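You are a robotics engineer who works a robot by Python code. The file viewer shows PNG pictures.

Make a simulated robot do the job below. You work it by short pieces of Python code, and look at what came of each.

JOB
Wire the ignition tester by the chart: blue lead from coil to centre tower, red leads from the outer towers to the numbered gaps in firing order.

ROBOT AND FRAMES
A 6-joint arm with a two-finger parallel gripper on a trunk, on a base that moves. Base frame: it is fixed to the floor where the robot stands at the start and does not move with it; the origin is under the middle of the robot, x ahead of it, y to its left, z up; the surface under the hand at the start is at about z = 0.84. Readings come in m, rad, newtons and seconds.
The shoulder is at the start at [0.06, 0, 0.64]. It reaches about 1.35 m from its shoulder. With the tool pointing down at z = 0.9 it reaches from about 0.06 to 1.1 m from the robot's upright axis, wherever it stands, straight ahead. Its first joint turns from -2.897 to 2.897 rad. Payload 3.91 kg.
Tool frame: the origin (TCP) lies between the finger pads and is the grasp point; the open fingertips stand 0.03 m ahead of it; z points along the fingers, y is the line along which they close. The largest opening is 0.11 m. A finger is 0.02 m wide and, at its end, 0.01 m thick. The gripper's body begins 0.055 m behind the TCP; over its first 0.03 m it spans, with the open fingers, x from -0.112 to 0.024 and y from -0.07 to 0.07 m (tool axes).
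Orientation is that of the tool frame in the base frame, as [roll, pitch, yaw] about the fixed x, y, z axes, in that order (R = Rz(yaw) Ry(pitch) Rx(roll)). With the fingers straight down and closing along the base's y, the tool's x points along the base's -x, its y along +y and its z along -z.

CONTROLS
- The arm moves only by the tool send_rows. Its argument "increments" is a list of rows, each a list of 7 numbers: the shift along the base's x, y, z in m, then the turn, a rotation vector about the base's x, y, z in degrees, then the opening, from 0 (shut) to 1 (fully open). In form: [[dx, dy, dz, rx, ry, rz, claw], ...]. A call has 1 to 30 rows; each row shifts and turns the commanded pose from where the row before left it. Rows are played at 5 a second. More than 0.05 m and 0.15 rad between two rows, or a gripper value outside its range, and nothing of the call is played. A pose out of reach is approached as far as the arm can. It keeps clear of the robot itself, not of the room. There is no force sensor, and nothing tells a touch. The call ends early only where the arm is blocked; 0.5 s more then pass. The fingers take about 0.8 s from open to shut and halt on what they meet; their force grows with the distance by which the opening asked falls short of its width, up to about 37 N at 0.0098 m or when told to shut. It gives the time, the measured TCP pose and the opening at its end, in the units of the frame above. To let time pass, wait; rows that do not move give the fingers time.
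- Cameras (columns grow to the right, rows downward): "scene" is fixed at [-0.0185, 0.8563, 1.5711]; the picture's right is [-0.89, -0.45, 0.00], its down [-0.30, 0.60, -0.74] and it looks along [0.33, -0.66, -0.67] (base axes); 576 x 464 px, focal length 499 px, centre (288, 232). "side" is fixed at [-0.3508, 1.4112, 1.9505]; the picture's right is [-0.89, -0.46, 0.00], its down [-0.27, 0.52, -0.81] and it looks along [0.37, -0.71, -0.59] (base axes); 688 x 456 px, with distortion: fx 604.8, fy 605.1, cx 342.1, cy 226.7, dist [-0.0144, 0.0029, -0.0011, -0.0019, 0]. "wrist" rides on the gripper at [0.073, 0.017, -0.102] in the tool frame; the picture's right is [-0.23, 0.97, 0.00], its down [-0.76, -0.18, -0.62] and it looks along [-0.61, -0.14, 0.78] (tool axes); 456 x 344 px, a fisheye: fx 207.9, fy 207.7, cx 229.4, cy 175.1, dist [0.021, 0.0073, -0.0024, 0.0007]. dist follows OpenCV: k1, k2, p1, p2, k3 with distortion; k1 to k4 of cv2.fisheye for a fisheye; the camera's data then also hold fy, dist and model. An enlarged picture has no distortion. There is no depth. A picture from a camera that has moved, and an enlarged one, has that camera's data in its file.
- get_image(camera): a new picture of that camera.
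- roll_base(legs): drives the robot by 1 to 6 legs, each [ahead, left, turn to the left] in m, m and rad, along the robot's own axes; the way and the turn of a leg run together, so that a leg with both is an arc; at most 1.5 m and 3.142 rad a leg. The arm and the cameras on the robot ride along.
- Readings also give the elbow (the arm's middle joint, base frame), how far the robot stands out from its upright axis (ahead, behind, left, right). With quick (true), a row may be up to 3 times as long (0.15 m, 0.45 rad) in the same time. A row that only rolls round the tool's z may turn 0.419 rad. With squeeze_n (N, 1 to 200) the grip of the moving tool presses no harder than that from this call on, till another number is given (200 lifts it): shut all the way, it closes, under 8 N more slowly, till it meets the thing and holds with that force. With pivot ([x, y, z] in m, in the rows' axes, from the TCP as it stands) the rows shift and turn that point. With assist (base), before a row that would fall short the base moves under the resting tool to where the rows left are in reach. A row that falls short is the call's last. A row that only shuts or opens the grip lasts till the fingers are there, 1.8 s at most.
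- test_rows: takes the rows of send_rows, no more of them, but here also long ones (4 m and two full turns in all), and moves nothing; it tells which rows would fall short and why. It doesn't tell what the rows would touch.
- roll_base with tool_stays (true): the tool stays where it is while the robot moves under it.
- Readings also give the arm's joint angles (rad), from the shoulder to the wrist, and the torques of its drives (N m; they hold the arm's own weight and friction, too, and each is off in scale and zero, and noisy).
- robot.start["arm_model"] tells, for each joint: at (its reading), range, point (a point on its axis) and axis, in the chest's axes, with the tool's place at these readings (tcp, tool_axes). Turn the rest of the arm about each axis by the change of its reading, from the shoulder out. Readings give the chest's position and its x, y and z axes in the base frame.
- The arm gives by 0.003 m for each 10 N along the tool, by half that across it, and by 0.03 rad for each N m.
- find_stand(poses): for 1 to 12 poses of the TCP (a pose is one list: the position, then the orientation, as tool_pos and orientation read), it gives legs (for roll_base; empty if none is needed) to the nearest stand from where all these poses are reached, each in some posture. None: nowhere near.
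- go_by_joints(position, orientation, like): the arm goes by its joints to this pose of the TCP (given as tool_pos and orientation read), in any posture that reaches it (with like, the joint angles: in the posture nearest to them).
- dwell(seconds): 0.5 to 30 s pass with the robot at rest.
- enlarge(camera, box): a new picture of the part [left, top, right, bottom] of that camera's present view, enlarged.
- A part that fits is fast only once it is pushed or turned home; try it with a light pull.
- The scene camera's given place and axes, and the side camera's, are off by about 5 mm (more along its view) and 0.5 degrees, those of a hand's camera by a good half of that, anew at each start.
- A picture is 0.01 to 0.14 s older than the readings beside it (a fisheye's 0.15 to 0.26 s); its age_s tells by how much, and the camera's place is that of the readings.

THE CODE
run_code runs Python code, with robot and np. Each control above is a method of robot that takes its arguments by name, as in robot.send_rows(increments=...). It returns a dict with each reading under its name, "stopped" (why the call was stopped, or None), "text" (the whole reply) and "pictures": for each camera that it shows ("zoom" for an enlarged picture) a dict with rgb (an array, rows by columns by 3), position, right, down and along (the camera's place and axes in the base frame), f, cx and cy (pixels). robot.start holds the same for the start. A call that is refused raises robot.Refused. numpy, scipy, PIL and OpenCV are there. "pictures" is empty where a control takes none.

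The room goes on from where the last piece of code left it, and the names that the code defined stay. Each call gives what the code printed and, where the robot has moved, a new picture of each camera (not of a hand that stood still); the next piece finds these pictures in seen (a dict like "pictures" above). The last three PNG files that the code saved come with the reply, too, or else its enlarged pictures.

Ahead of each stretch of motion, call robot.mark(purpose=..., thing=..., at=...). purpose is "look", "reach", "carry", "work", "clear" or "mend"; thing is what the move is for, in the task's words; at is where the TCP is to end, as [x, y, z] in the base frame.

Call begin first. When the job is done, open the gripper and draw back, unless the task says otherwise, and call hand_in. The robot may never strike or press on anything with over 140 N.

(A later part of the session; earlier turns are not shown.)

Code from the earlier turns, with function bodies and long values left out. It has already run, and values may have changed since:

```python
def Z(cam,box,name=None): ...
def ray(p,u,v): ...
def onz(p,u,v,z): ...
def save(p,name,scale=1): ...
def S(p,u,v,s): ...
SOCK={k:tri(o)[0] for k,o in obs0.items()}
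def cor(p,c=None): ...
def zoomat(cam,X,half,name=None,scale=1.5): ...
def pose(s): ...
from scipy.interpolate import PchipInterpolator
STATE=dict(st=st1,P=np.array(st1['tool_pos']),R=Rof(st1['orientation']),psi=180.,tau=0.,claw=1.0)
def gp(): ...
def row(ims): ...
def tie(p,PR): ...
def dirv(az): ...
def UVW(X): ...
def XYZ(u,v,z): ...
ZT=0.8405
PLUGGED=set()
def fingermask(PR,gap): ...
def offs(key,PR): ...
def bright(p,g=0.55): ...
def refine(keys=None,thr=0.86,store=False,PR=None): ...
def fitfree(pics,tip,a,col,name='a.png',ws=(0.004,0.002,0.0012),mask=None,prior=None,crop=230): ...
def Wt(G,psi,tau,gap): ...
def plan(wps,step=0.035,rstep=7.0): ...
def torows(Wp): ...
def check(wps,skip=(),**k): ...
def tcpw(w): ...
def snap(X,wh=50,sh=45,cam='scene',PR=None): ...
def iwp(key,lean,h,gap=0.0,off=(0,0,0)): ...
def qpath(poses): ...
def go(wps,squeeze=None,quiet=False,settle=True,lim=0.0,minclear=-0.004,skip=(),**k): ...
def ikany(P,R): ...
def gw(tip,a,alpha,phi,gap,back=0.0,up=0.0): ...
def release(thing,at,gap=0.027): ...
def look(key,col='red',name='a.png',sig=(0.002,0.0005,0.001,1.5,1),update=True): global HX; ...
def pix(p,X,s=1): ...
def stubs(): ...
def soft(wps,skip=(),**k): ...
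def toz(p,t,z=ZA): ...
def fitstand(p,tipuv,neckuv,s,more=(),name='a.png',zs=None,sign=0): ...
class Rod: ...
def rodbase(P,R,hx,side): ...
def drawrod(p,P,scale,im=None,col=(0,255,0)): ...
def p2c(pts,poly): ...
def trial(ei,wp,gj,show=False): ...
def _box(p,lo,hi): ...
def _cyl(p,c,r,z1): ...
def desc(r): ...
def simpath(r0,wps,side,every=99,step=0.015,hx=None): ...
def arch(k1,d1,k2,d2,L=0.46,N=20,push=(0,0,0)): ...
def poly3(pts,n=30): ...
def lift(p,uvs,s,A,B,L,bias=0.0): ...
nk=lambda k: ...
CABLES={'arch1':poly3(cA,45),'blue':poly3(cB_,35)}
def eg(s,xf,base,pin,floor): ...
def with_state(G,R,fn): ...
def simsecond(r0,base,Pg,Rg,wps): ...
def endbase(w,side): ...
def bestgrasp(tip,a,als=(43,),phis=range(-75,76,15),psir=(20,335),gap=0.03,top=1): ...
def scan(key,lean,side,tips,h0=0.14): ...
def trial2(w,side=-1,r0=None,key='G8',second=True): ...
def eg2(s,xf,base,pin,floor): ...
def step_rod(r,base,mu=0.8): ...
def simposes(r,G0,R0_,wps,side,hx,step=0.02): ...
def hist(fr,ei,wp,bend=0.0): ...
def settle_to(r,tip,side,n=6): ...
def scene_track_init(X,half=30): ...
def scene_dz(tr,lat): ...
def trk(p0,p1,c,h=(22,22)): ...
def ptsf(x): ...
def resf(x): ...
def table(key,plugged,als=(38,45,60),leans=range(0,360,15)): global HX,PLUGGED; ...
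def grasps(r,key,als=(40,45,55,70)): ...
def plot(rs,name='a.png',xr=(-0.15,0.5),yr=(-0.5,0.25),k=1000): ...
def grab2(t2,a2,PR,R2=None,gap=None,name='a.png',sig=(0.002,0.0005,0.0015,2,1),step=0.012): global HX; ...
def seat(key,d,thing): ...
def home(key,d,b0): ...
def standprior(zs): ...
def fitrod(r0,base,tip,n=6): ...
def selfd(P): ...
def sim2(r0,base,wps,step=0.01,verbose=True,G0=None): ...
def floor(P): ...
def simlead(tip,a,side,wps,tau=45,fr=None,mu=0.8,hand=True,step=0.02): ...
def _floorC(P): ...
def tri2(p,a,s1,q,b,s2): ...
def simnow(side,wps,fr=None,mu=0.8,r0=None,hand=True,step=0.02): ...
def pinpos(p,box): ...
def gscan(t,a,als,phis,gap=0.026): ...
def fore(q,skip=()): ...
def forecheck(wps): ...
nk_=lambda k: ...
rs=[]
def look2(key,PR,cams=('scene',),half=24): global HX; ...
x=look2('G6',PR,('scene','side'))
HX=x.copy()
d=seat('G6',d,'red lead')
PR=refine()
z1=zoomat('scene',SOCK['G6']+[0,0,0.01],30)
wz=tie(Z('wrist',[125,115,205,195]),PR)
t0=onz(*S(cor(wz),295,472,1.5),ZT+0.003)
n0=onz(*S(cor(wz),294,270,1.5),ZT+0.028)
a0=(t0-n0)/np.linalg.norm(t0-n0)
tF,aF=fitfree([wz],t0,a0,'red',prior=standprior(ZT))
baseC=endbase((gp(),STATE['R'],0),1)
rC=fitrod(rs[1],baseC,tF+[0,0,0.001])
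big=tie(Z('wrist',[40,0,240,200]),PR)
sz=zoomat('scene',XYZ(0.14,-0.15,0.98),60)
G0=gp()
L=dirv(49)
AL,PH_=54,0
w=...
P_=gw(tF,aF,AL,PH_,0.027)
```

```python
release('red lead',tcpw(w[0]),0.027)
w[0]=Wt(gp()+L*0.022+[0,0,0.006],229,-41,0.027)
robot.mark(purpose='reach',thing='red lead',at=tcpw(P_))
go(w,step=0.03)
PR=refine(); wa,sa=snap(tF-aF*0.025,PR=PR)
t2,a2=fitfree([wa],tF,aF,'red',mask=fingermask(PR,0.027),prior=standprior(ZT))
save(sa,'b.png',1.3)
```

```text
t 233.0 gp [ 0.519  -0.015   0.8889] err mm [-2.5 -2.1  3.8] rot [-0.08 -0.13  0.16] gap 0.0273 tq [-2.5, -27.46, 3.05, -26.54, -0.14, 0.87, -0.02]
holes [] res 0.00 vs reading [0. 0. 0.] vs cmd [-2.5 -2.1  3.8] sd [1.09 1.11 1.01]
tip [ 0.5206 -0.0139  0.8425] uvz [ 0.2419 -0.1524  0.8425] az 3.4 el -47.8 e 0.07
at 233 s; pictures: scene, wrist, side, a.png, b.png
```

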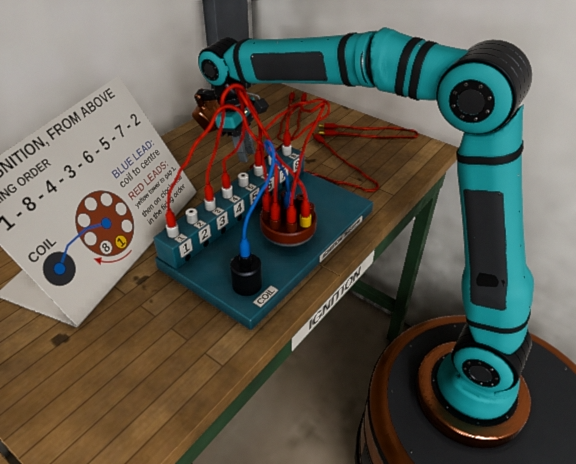

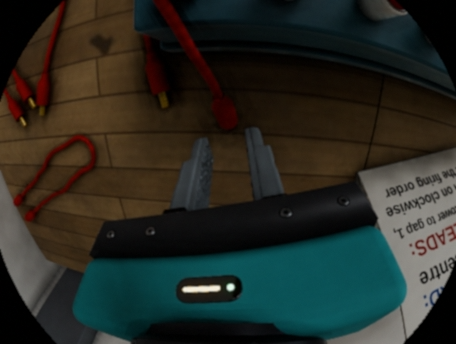

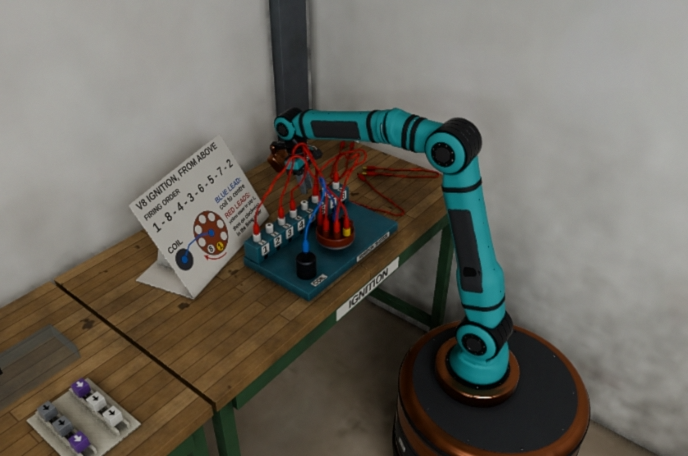

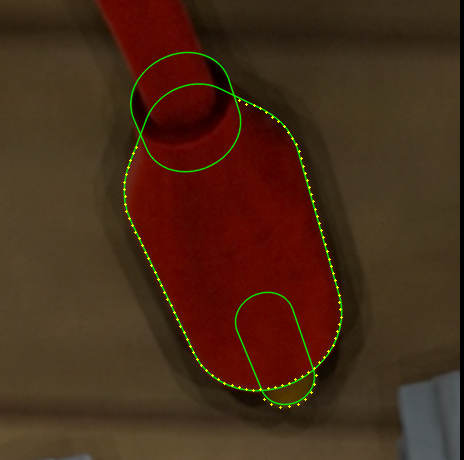

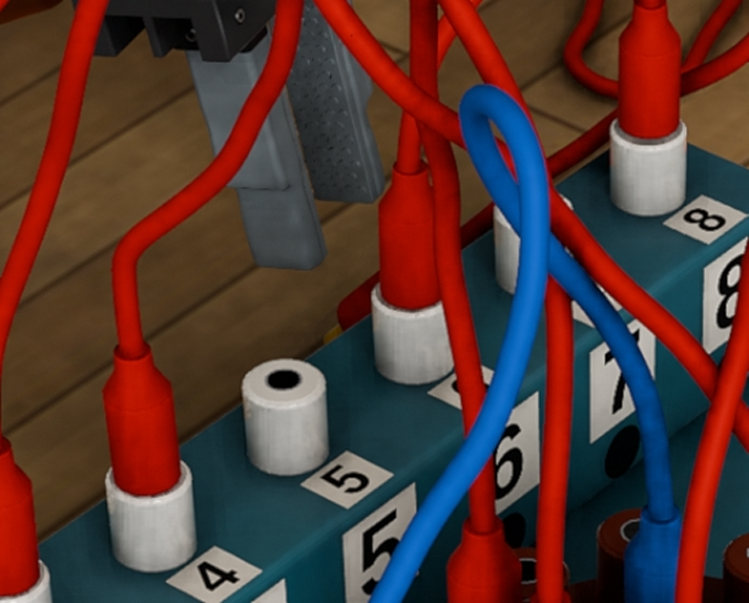

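```python
grab2(t2,a2,PR)
sz=zoomat('scene',XYZ(0.1,-0.15,1.02),60); qz=zoomat('side',XYZ(0.1,-0.15,1.02),48); save(sz,'b.png',2); save(qz,'c.png',1.7)
```

```text
dG [-0.0208 -0.0002 -0.0216] axis in tool [-0.8057  0.001   0.5924]
t 234.7 gp [ 0.4986 -0.0144  0.868 ] err mm [-2.  -1.3  4.4] rot [ 0.03 -0.01  0.13] gap 0.0153 tq [-1.53, -26.47, 2.12, -25.8, -0.13, 0.75, 0.05]
HX [-0.54 -0.05  0.11] [53.5 -0. ] e 0.06
at 235 s; pictures: scene, wrist, side, a.png, b.png, c.png
```

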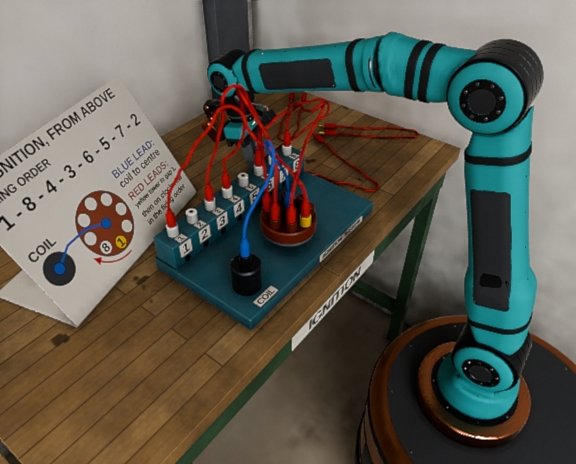

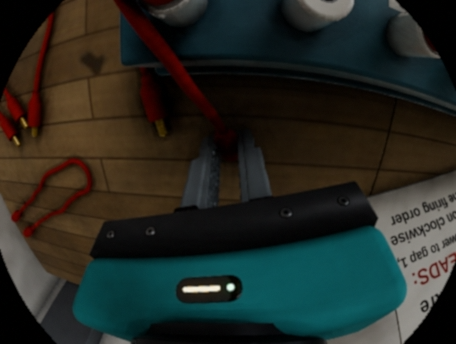

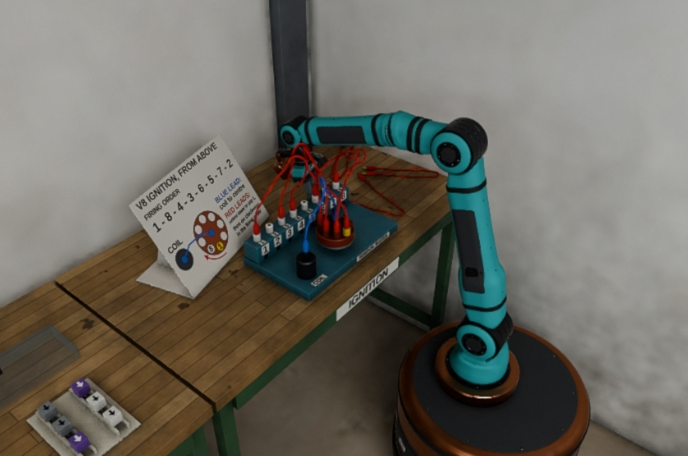

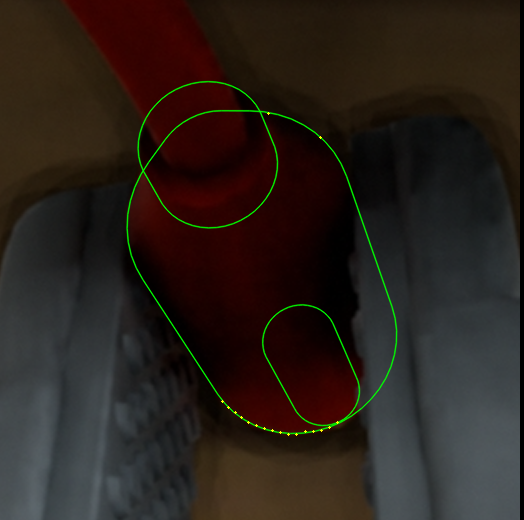

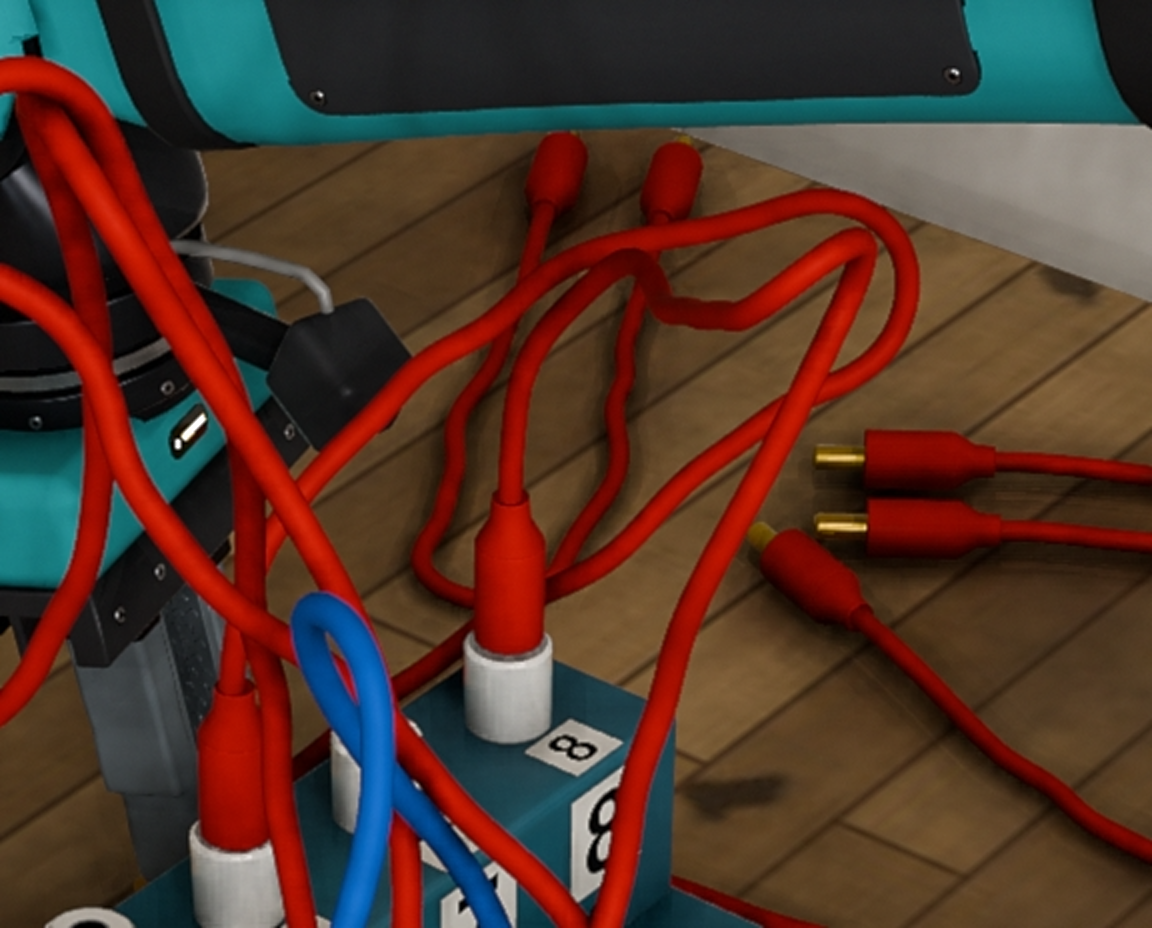

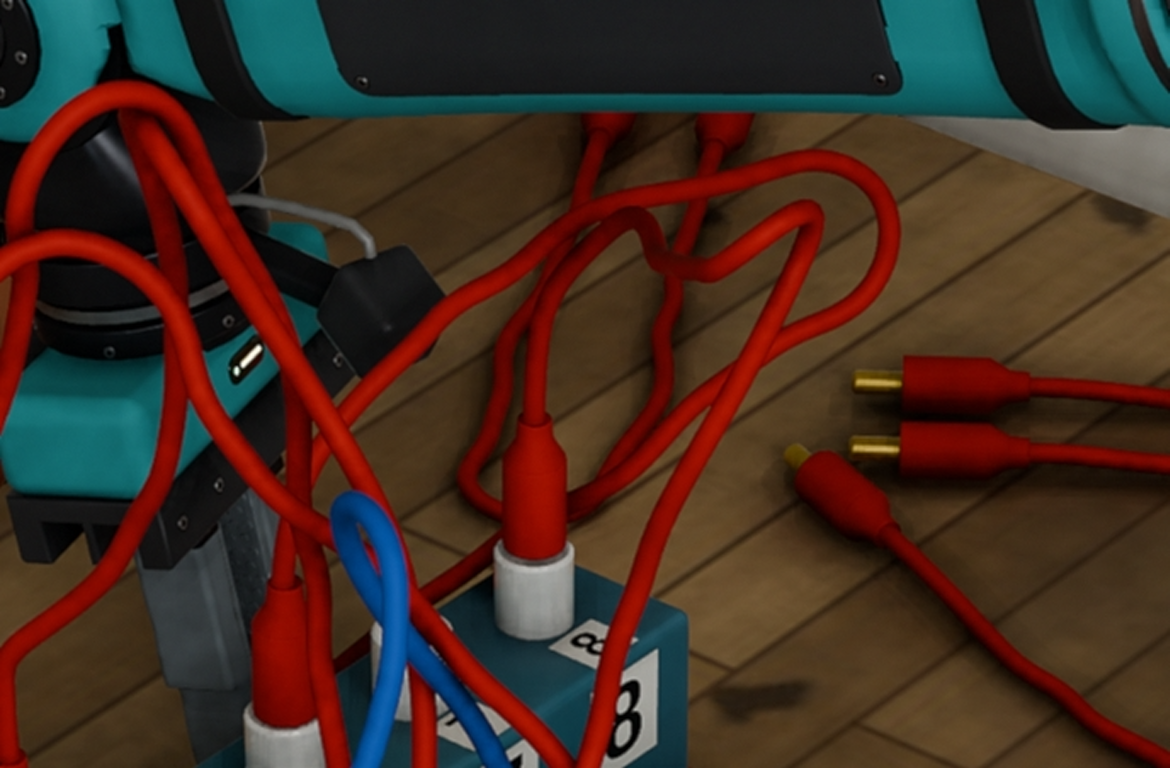

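```python
CABLES.pop('Cl',None); G=gp(); table('T5',PLUGGED,als=(53.5,),leans=range(266,296,3)); LT=271
w1=[Wt(G+[0.014,-0.002,0.06],181,-10,0),Wt(XYZ(0.25,-0.17,1.05),158,-10,0),Wt(XYZ(0.21,-0.16,1.135),120,-22,0),Wt(XYZ(0.14,-0.13,1.125),102,-36,0)]
w2=[Wt(XYZ(0.085,-0.085,1.06),97,-46,0),iwp('T5',LT+2,0.028,off=dirv(LT+15)*0.028),iwp('T5',LT,0.012,off=dirv(LT)*0.003),iwp('T5',LT,0.007)]
check(w1+w2,skip=['T5']); soft(w1+w2); forecheck(w1+w2); print(qpath(torows(plan(w1+w2))[1])[:,4].round(2))
```

```text
T5
   53.5 266:10f/17 269:10f/18 272:10f/20 275:11f/21 278:10f/17 281:9f/12 284:9f/8 287:7c/3 290:4c/3 293:1c/3
rows 21 qmin [ 0.13 -0.13  1.18 -0.03  1.5  -0.17] qmax [0.31 0.23 1.99 0.91 1.99 1.23] dq 0.12 LIMIT! edge 0.158 maxrow 0.035
   {'finger': (0.0156, 'pC', 20), 'rail': (0.0305, 'pG6', 20), 'body': (0.0387, 'pG6', 20), 'copper': (0.0191, 'pG8', 18)}
   cables near: {'H': (0.002, 'rail', 18), 'G8': (0.006, 'copper', 16), 'G6': (0.004, 'rail', 19), 'sG8': (0.02, 'copper', 18), 'T4': (0.023, 'finger', 20), 'C': (0.021, 'finger', 20), 'blue': (0.021, 'finger', 20), 'D': (0.023, 'finger', 20)}
   forearm 20 (0.096, 'pG8', {})
[1.5  1.56 1.62 1.69 1.75 1.79 1.84 1.89 1.94 1.97 1.99 1.99 1.97 1.94 1.91 1.86 1.81 1.76 1.7  1.64 1.55]
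at 235 s; pictures: none, as the robot has not moved
```

```python
w1=[Wt(G+[0.014,-0.002,0.06],181,-10,0),Wt(XYZ(0.25,-0.17,1.05),158,-6,0),Wt(XYZ(0.21,-0.16,1.13),119,-16,0),Wt(XYZ(0.14,-0.13,1.12),101,-34,0)]
check(w1)
robot.mark(purpose='carry',thing='red lead',at=tcpw(iwp('T5',LT,0.007)))
go(w1,step=0.03)
sz=zoomat('scene',XYZ(0.06,-0.04,1.08),90); save(sz,'a.png',2)
wf=robot.get_image(camera='wrist')['pictures']['wrist']; save(bright(wf,.7),'b.png',2)
```

```text
rows 16 qmin [ 0.13  0.05  1.22 -0.03  1.5  -0.17] qmax [0.3  0.2  1.62 0.55 1.92 1.19] dq 0.11 ok edge 0.166 maxrow 0.033
   {}
t 239.6 gp [0.4223 0.0247 1.1232] err mm [-2.5 -2.6  3.2] rot [0.09 0.34 0.17] gap 0.0153 tq [-1.58, -20.03, 2.57, -26.35, 0.62, 0.82, -0.14]
at 240 s; pictures: scene, wrist, side, a.png, b.png
```

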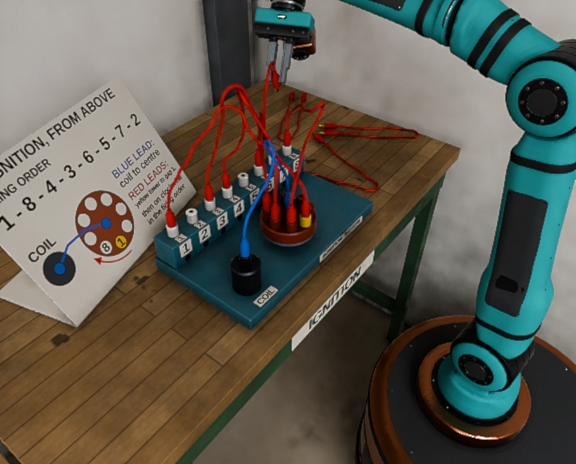

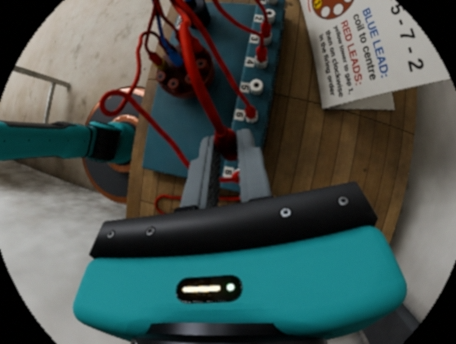

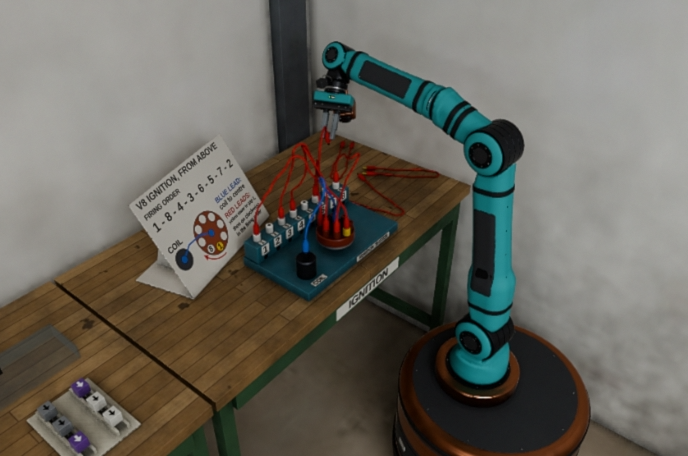

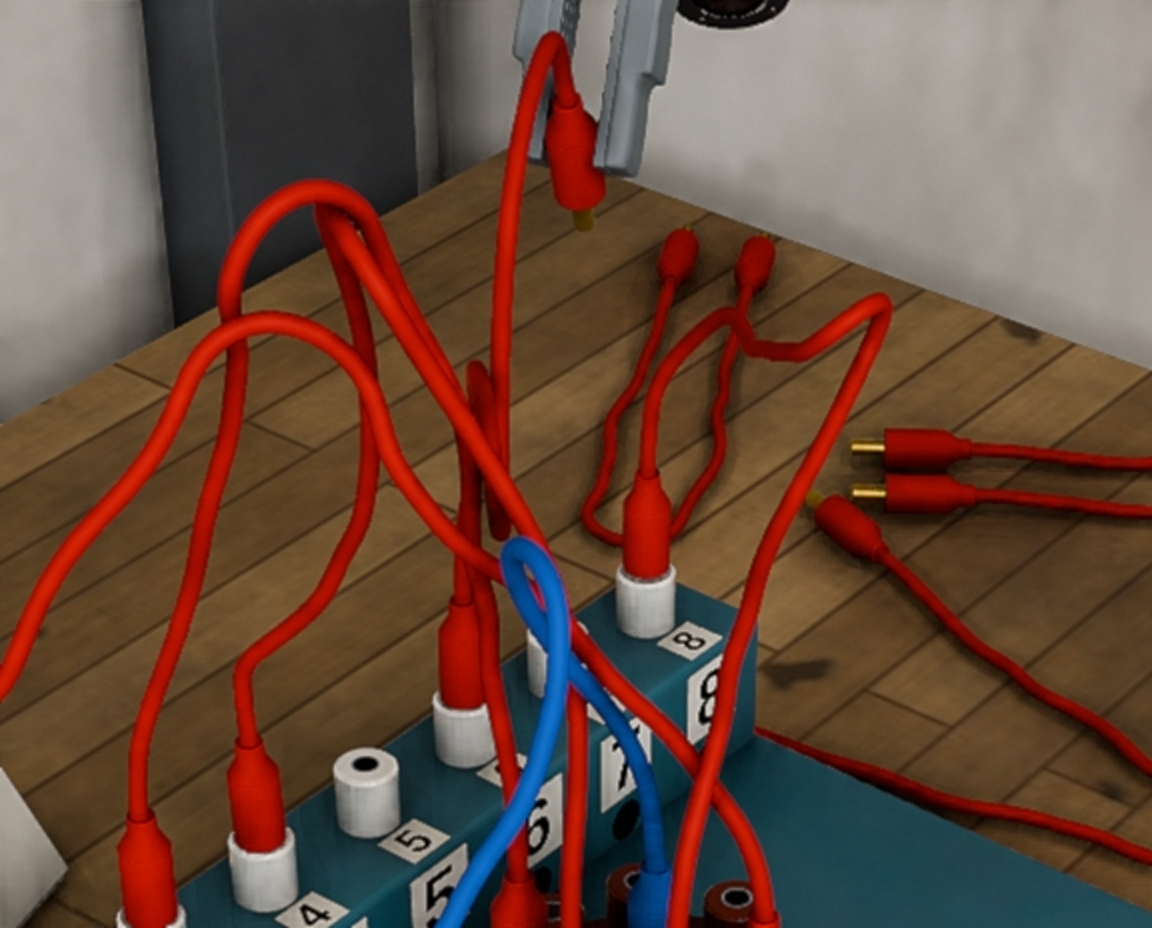

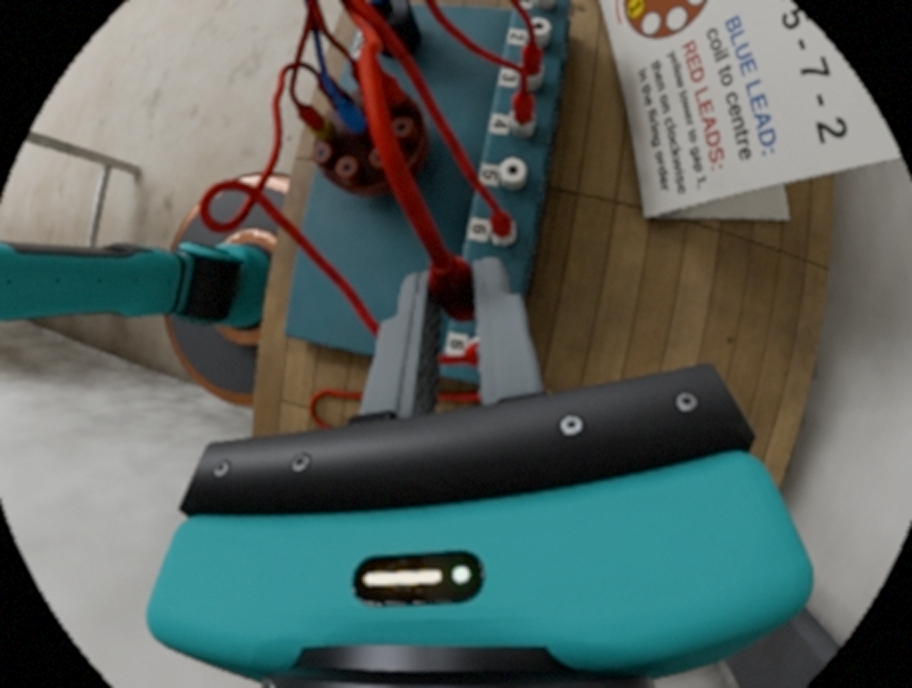

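```python
go(w2,skip=['T5'],step=0.025)
PR,d=look('T5')
sz=zoomat('scene',XYZ(0.06,-0.02,1.06),90); save(sz,'b.png',2)
```

```text
t 242.2 gp [0.3519 0.1749 0.9933] err mm [-2.7 -1.3  3.2] rot [0.05 0.06 0.17] gap 0.0153 tq [-1.42, -10.86, 2.47, -26.23, 1.11, 1.09, -0.13]
holes ['T8', 'G2'] res 0.07 vs reading [-0.1 -0.5  0.8] vs cmd [-2.8 -1.8  4. ] sd [0.18 0.1  0.23]
in hand [-0.49  0.09  0.05] [53.9 -0.2] e 0.06
tip-hole mm [-0.26  0.07 10.04] axis [-0.003 -0.006 -1.   ]
at 242 s; pictures: scene, wrist, side, a.png, b.png
```

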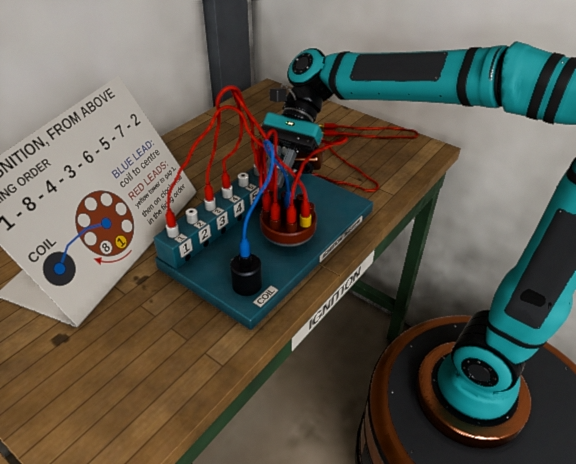

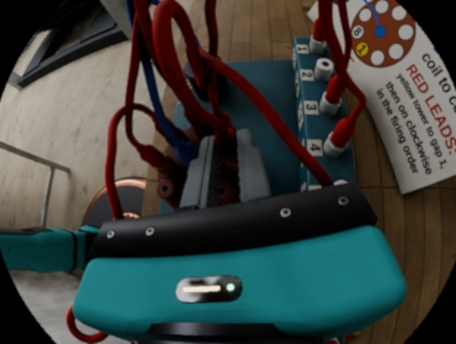

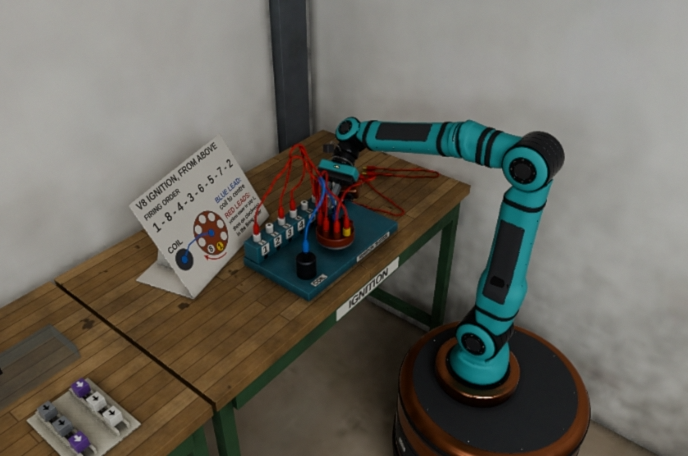

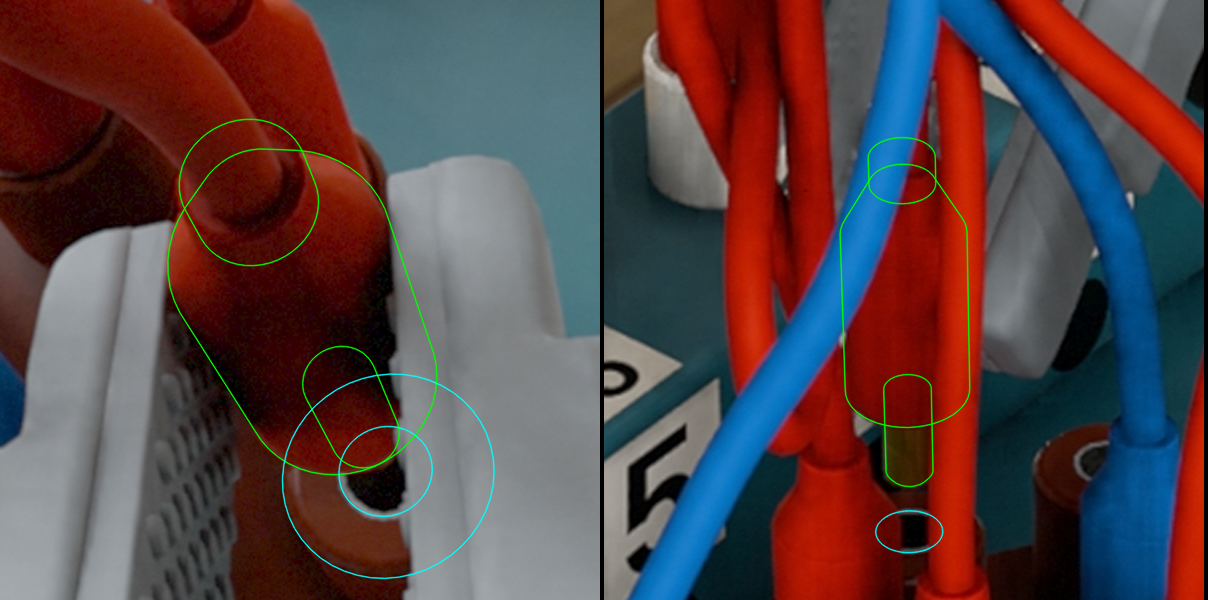

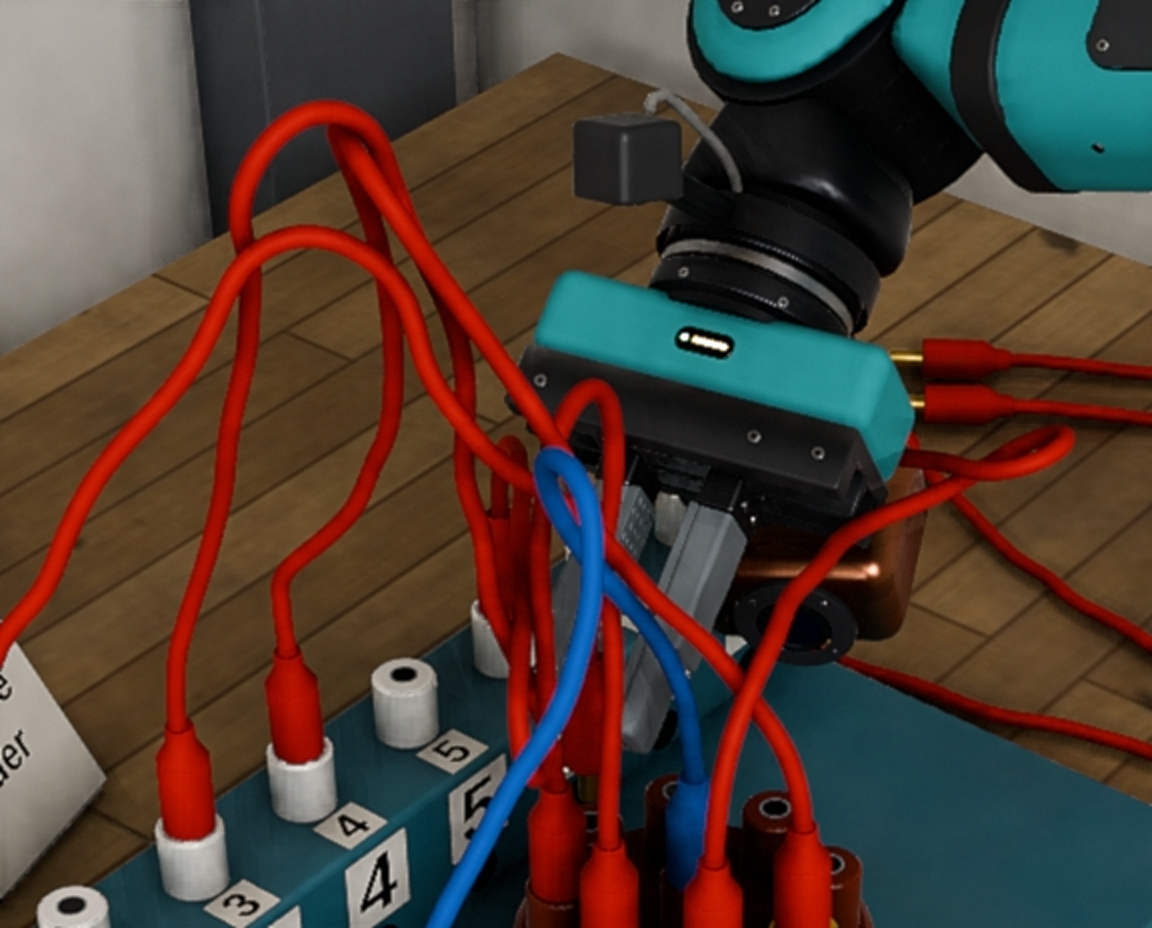

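```python
d=seat('T5',d,'red lead')
w_=tie(Z('wrist',[195,110,265,180]),pose(STATE['st'])); z1=zoomat('scene',SOCK['T5']+[0,0,0.01],30); save(row([bright(w_,.6)['rgb'],bright(z1,.8)['rgb'][:456]]),'a.png')
```

```text
holes ['T8', 'G2'] res 0.07 vs reading [-0.1 -0.5  0.8] vs cmd [-2.8 -1.8  4. ] sd [0.18 0.1  0.23]
t 243.7 gp [0.3526 0.1742 0.98  ] err mm [-2.2 -1.9  5.9] rot [ 0.17 -0.05 -0.03] gap 0.0153 tq [-1.26, -9.44, 2.43, -21.59, -0.04, 0.44, -0.07]
holes ['T8', 'G2'] res 0.03 vs reading [-0.4 -0.1 -0.6] vs cmd [-2.6 -2.   5.3] sd [0.17 0.1  0.22]
tip-hole mm [ 0.19 -0.17 -4.71] axis [-0.002 -0.005 -1.   ]
t 245.0 gp [0.3532 0.1734 0.9694] err mm [-1.6 -2.6  9.3] rot [ 0.8  -0.24 -0.14] gap 0.0153 tq [-0.22, -3.44, 2.54, -12.44, -2.96, -0.52, -0.02]
holes ['T8', 'G2'] res 0.03 vs reading [-1.1  0.4  0. ] vs cmd [-2.7 -2.3  9.3] sd [0.17 0.1  0.22]
tip-hole mm [  0.19  -0.08 -14.64] axis [-0.     0.007 -1.   ]
holes ['T8', 'G2'] res 0.03 vs reading [-1.1  0.3  0. ] vs cmd [-2.7 -2.3  9.3] sd [0.17 0.1  0.22]
t 245.9 gp [0.3522 0.1745 0.9686] err mm [-2.6 -1.6  0.2] rot [-0.41  0.01 -0.04] gap 0.0153 tq [-2.1, -15.17, 1.75, -32.46, 2.84, 1.9, -0.06]
holes ['T8', 'G2'] res 0.04 vs reading [-0.1 -0.2  0.9] vs cmd [-2.7 -1.7  1. ] sd [0.16 0.1  0.22]
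tip-hole mm [  0.12  -0.22 -14.56] axis [-0.003 -0.014 -1.   ]
HOLDS T5
at 246 s; pictures: scene, wrist, side, a.png
```

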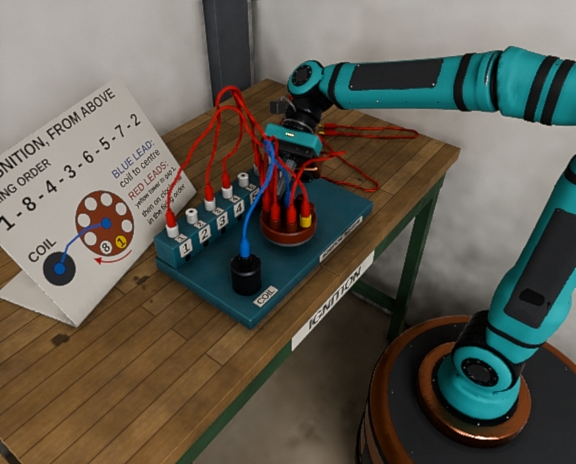

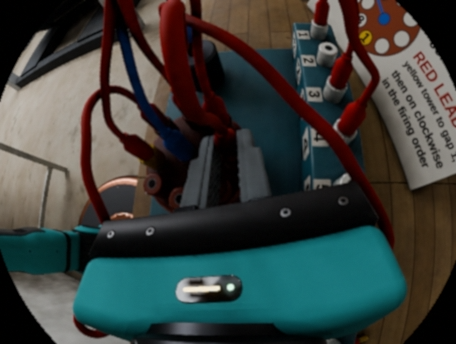

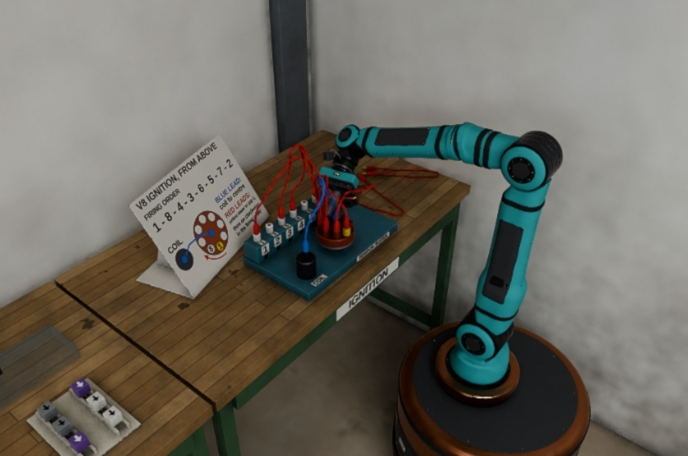

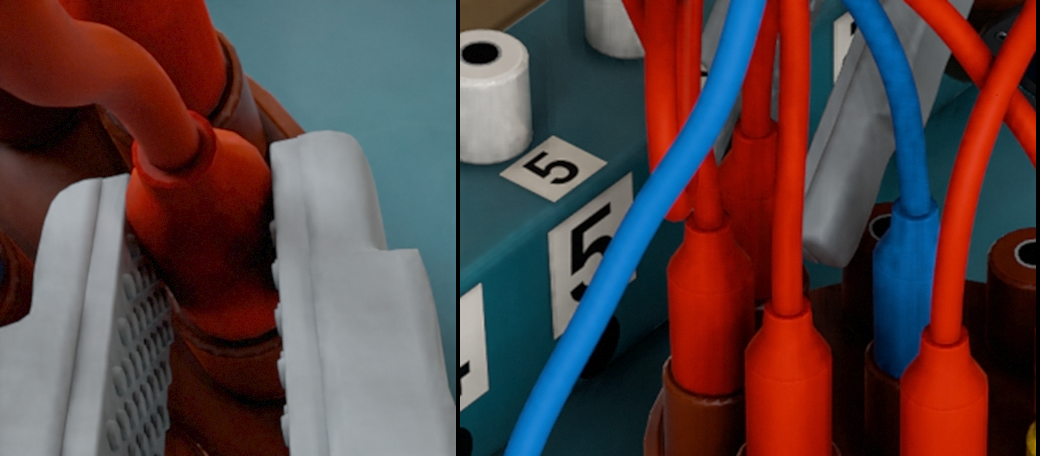

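```python
import inspect
print(gp(), STATE.keys() if hasattr(STATE,'keys') else STATE)
```

```text
[0.3548 0.1761 0.9685] dict_keys(['st', 'P', 'R', 'psi', 'tau', 'claw'])
at 246 s; pictures: none, as the robot has not moved
```

```python
print(STATE['psi'],STATE['tau'],STATE['claw'],UVW(gp()))
g0=gp().copy(); R0=STATE['R']
w=[(g0+[0,0,-0.002],R0,0.024),(g0+dirv(271)*0.022+[0,0,0.010],R0,0.024),Wt(XYZ(0.085,-0.085,1.06),97,-46,0.024),Wt(XYZ(0.14,-0.13,1.12),101,-34,0.03)]
check(w,skip=('T5',)); soft(w,skip=('T5',)); forecheck(w)
print(UVW(g0+dirv(271)*0.022))
save(row([Z('scene',[150,130,450,380])['rgb'],Z('side',[250,150,520,380])['rgb']]) if False else Z('scene',[150,130,450,380])['rgb'],'a.png')
```

```text
300.0 -44.5 0.0 [[0.0433 0.003  0.9685]]
rows 7 qmin [ 0.23 -0.12  1.46  0.55  1.58  1.18] qmax [0.3  0.05 1.99 0.89 1.89 1.19] dq 0.1 ok edge 0.205 maxrow 0.034
   {'finger': (0.0177, 'T6', 0), 'copper': (0.0199, 'row', 0), 'rail': (0.0236, 'pG6', 0)}
   cables near: {'G6': (0.009, 'rail', 1), 'H': (0.001, 'rail', 2), 'G8': (0.008, 'copper', 3), 'sG8': (0.022, 'copper', 2)}
   forearm 0 (0.089, 'pG8', {})
[[ 0.0478 -0.0186  0.9685]]
at 246 s; pictures: a.png
```

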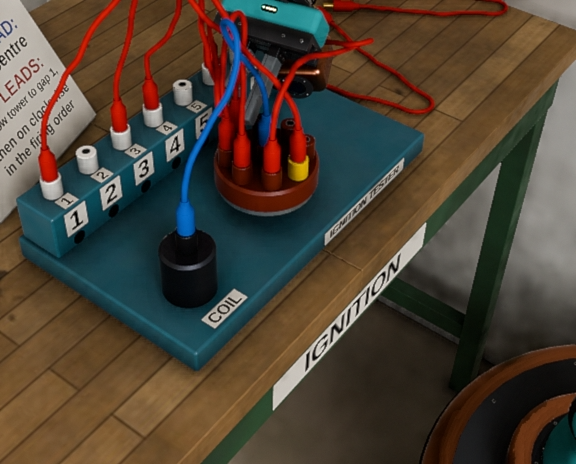

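```python
wl=Wt(XYZ(0.14,-0.13,1.12),101,-34,0.03)
release('red lead',tcpw(wl),0.024)
go([(gp()+dirv(271)*0.022+[0,0,0.012],R0,0.024),Wt(XYZ(0.085,-0.085,1.06),97,-46,0.024),wl],skip=('T5',),step=0.03)
save(Z('scene',[120,20,480,310])['rgb'],'a.png'); save(Z('side',[230,90,530,290])['rgb'],'b.png')
```

```text
t 249.2 gp [0.4226 0.0243 1.1211] err mm [-2.1 -3.   1.1] rot [ 0.02 -0.22 -0.13] gap 0.0296 tq [-1.17, -19.05, 2.42, -26.12, 0.65, 0.85, -0.11]
at 249 s; pictures: scene, wrist, side, a.png, b.png
```

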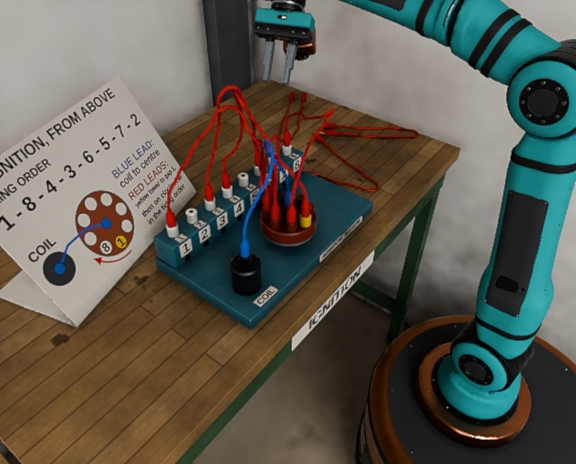

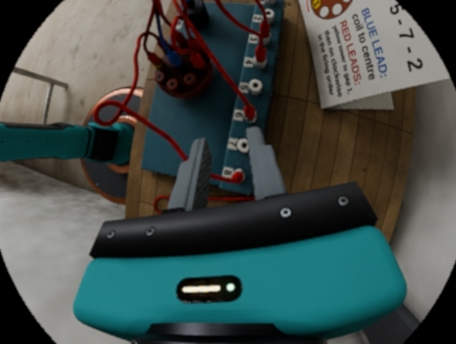

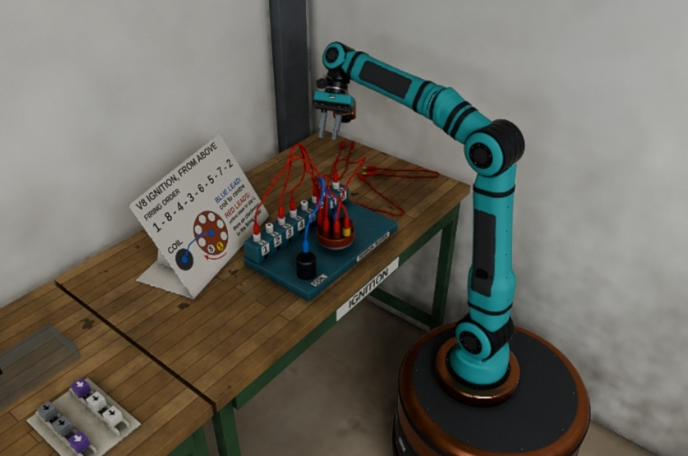

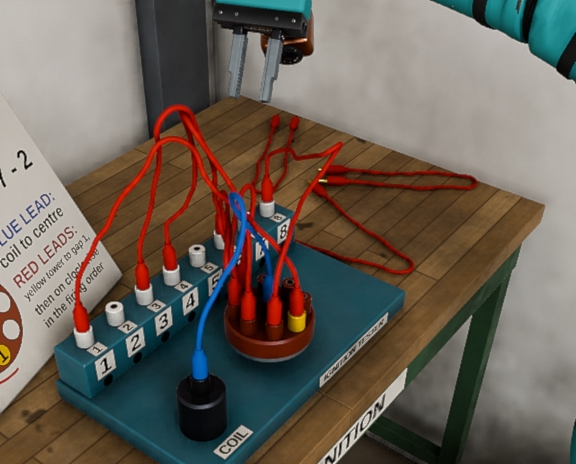

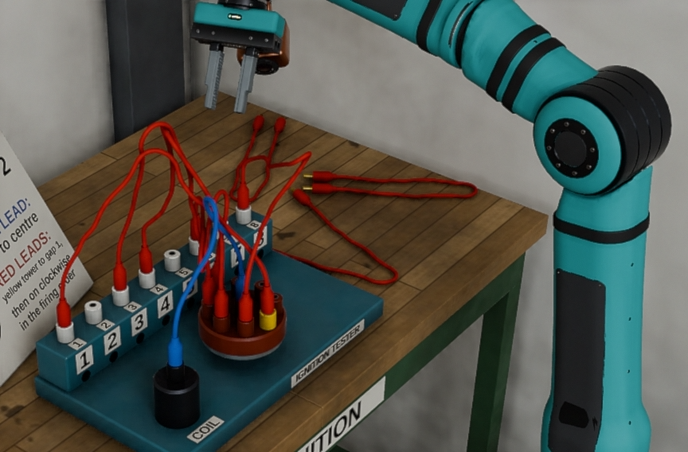

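```python
PR=pose(STATE['st'])
wA=tie(Z('wrist',[80,0,300,200]),PR); save(bright(wA),'a.png')
sA=Z('scene',[190,80,370,240]); save(sA['rgb'],'b.png')
dA=Z('side',[260,125,410,245]); save(dA['rgb'],'c.png')
```

```text
at 249 s; pictures: a.png, b.png, c.png
```

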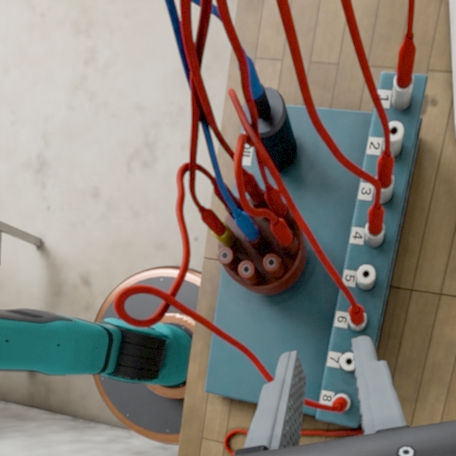

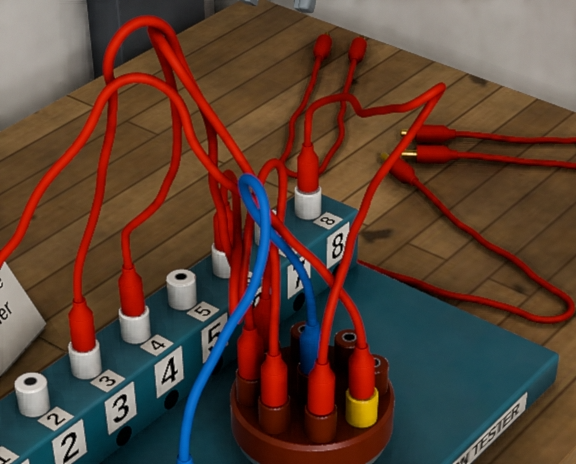

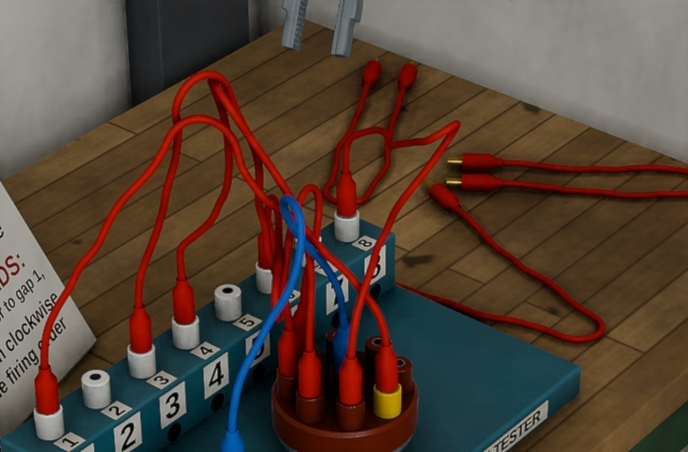

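```python
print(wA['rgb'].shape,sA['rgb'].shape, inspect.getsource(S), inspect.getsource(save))
X=tri2(wA,(120,303),1,sA,(441,87),1); print(UVW(X))
uH=[(190,167),(181,185),(186,230),(185,270),(168,303),(148,322),(125,317),(121,297),(145,288),(175,303),(220,335),(270,378),(305,402)]
H2=lift(wA,uH,1,SOCK['T2']+[0,0,0.05],SOCK['G8']+[0,0,0.05],0.45)
print(UVW(H2).round(3))
uA=[(335,287),(300,235),(270,175),(248,130),(233,95),(244,140),(238,180),(250,210),(272,218)]
A6=lift(wA,uA,1,SOCK['G6']+[0,0,0.05],SOCK['T5']+[0,0,0.05],0.45)
print(UVW(A6).round(3))
im=drawrod(sA,poly3(H2,40),1); im=drawrod(sA,poly3(A6,40),1,im,(255,255,0)); 
for c,X in CABLES.items():
    if c!='H': im=drawrod(sA,X,1,im,(255,255,255))
save(im,'a.png')
im=drawrod(dA,poly3(H2,40),1); im=drawrod(dA,poly3(A6,40),1,im,(255,255,0)); save(im,'b.png')
print(CABLES.keys())
```

```text
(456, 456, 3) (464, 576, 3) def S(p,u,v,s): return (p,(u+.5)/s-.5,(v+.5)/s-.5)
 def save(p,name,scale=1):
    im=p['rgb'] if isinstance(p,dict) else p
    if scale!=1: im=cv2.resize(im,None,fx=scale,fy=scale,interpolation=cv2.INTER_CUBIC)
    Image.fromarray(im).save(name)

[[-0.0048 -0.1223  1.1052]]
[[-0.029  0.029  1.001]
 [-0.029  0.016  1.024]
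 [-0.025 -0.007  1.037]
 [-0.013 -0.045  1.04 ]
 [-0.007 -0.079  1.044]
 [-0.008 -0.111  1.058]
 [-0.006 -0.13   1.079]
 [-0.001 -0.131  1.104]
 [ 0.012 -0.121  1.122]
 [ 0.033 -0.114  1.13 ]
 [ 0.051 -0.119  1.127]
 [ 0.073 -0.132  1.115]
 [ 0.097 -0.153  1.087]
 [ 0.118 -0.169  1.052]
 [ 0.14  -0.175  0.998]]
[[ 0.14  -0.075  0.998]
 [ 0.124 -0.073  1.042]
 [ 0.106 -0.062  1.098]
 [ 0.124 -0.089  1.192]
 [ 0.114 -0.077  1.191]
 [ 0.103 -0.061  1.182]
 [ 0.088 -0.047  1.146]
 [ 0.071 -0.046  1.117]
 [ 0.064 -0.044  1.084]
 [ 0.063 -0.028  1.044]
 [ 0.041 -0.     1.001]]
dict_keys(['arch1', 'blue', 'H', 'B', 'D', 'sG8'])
at 249 s; pictures: a.png, b.png
```

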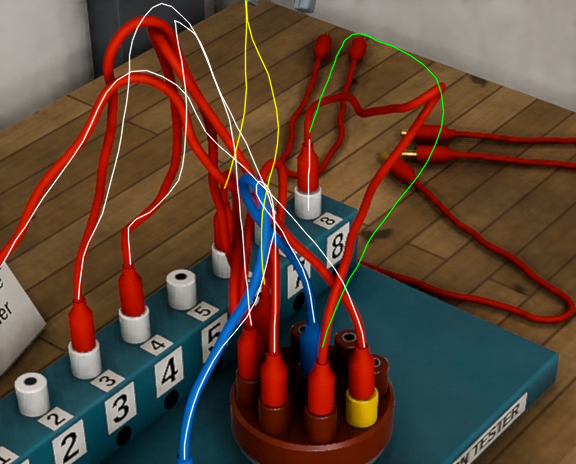

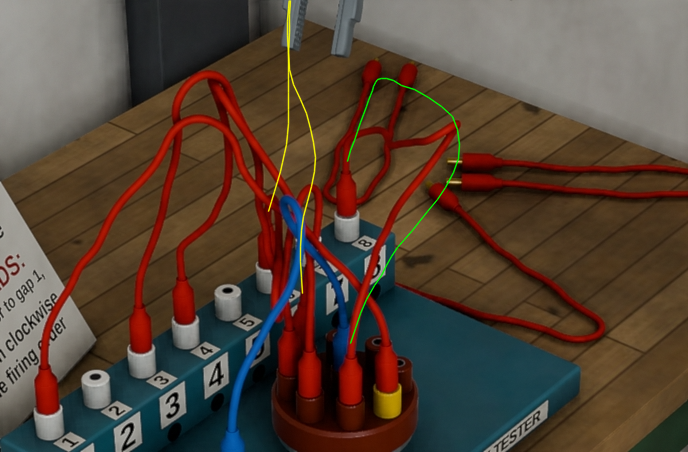

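```python
def epi(p,uvs,q,poly):
    poly=np.array(poly,float); s=np.r_[0,np.cumsum(np.linalg.norm(np.diff(poly,axis=0),axis=1))]; pl=PchipInterpolator(s,poly)(np.linspace(0,s[-1],400))
    rq=[ray(cor(q),*S(q,u,v,1)[1:]) for u,v in pl]; o2=rq[0][0]; D=np.array([d for o,d in rq]); out=[]
    for u,v in uvs:
        o,d=ray(cor(p),*S(p,u,v,1)[1:]); n=np.cross(d,o2-o); n/=np.linalg.norm(n); e=D@n; idx=list(np.where(e[1:]*e[:-1]<0)[0]) or [int(np.argmin(abs(e)))]
        c=[]
        for i in idx:
            t=np.linalg.lstsq(np.stack([d,-D[i]],1),o2-o,rcond=None)[0]; c.append((round(i/400,2),UVW(o+d*t[0])[0].round(3).tolist()))
        print((u,v),c)
epi(wA,uH,sA,[(325,365),(335,290),(360,215),(400,150),(441,87),(415,105),(375,112),(350,99),(320,103),(308,145)])
sB=Z('scene',[245,125,305,205]); save(bright(sB,.8),'a.png'); dB=Z('side',[300,150,350,220]); save(bright(dB,.8),'b.png'); print(sB['rgb'].shape,dB['rgb'].shape)
```

```text
(190, 167) [(np.float64(0.14), [-0.026, 0.014, 1.027]), (np.float64(0.98), [0.03, -0.033, 1.102])]
(181, 185) [(np.float64(0.25), [-0.016, -0.014, 1.048]), (np.float64(0.91), [0.035, -0.05, 1.113])]
(186, 230) [(np.float64(0.34), [-0.003, -0.05, 1.054]), (np.float64(0.86), [0.036, -0.072, 1.106])]
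(185, 270) [(np.float64(0.42), [0.005, -0.083, 1.059]), (np.float64(0.81), [0.029, -0.092, 1.093])]
(168, 303) [(np.float64(0.52), [0.006, -0.113, 1.075]), (np.float64(0.73), [0.015, -0.115, 1.088])]
(148, 322) [(np.float64(0.57), [0.003, -0.13, 1.09]), (np.float64(0.67), [0.006, -0.131, 1.093])]
(125, 317) [(np.float64(0.62), [-0.003, -0.13, 1.102]), (np.float64(0.64), [-0.003, -0.13, 1.103])]
(121, 297) [(np.float64(0.59), [-0.007, -0.118, 1.103]), (np.float64(0.66), [-0.005, -0.118, 1.105])]
(145, 288) [(np.float64(0.54), [-0.003, -0.107, 1.089]), (np.float64(0.71), [0.004, -0.109, 1.096])]
(175, 303) [(np.float64(0.5), [0.008, -0.111, 1.07]), (np.float64(0.74), [0.019, -0.114, 1.086])]
(220, 335) [(np.float64(0.45), [0.029, -0.128, 1.037]), (np.float64(0.78), [0.046, -0.129, 1.068])]
(270, 378) [(np.float64(0.39), [0.064, -0.16, 0.988]), (np.float64(0.84), [0.086, -0.156, 1.052])]
(305, 402) [(np.float64(0.32), [0.096, -0.185, 0.935]), (np.float64(0.88), [0.115, -0.172, 1.034])]
(464, 576, 3) (452, 688, 3)
at 249 s; pictures: a.png, b.png
```

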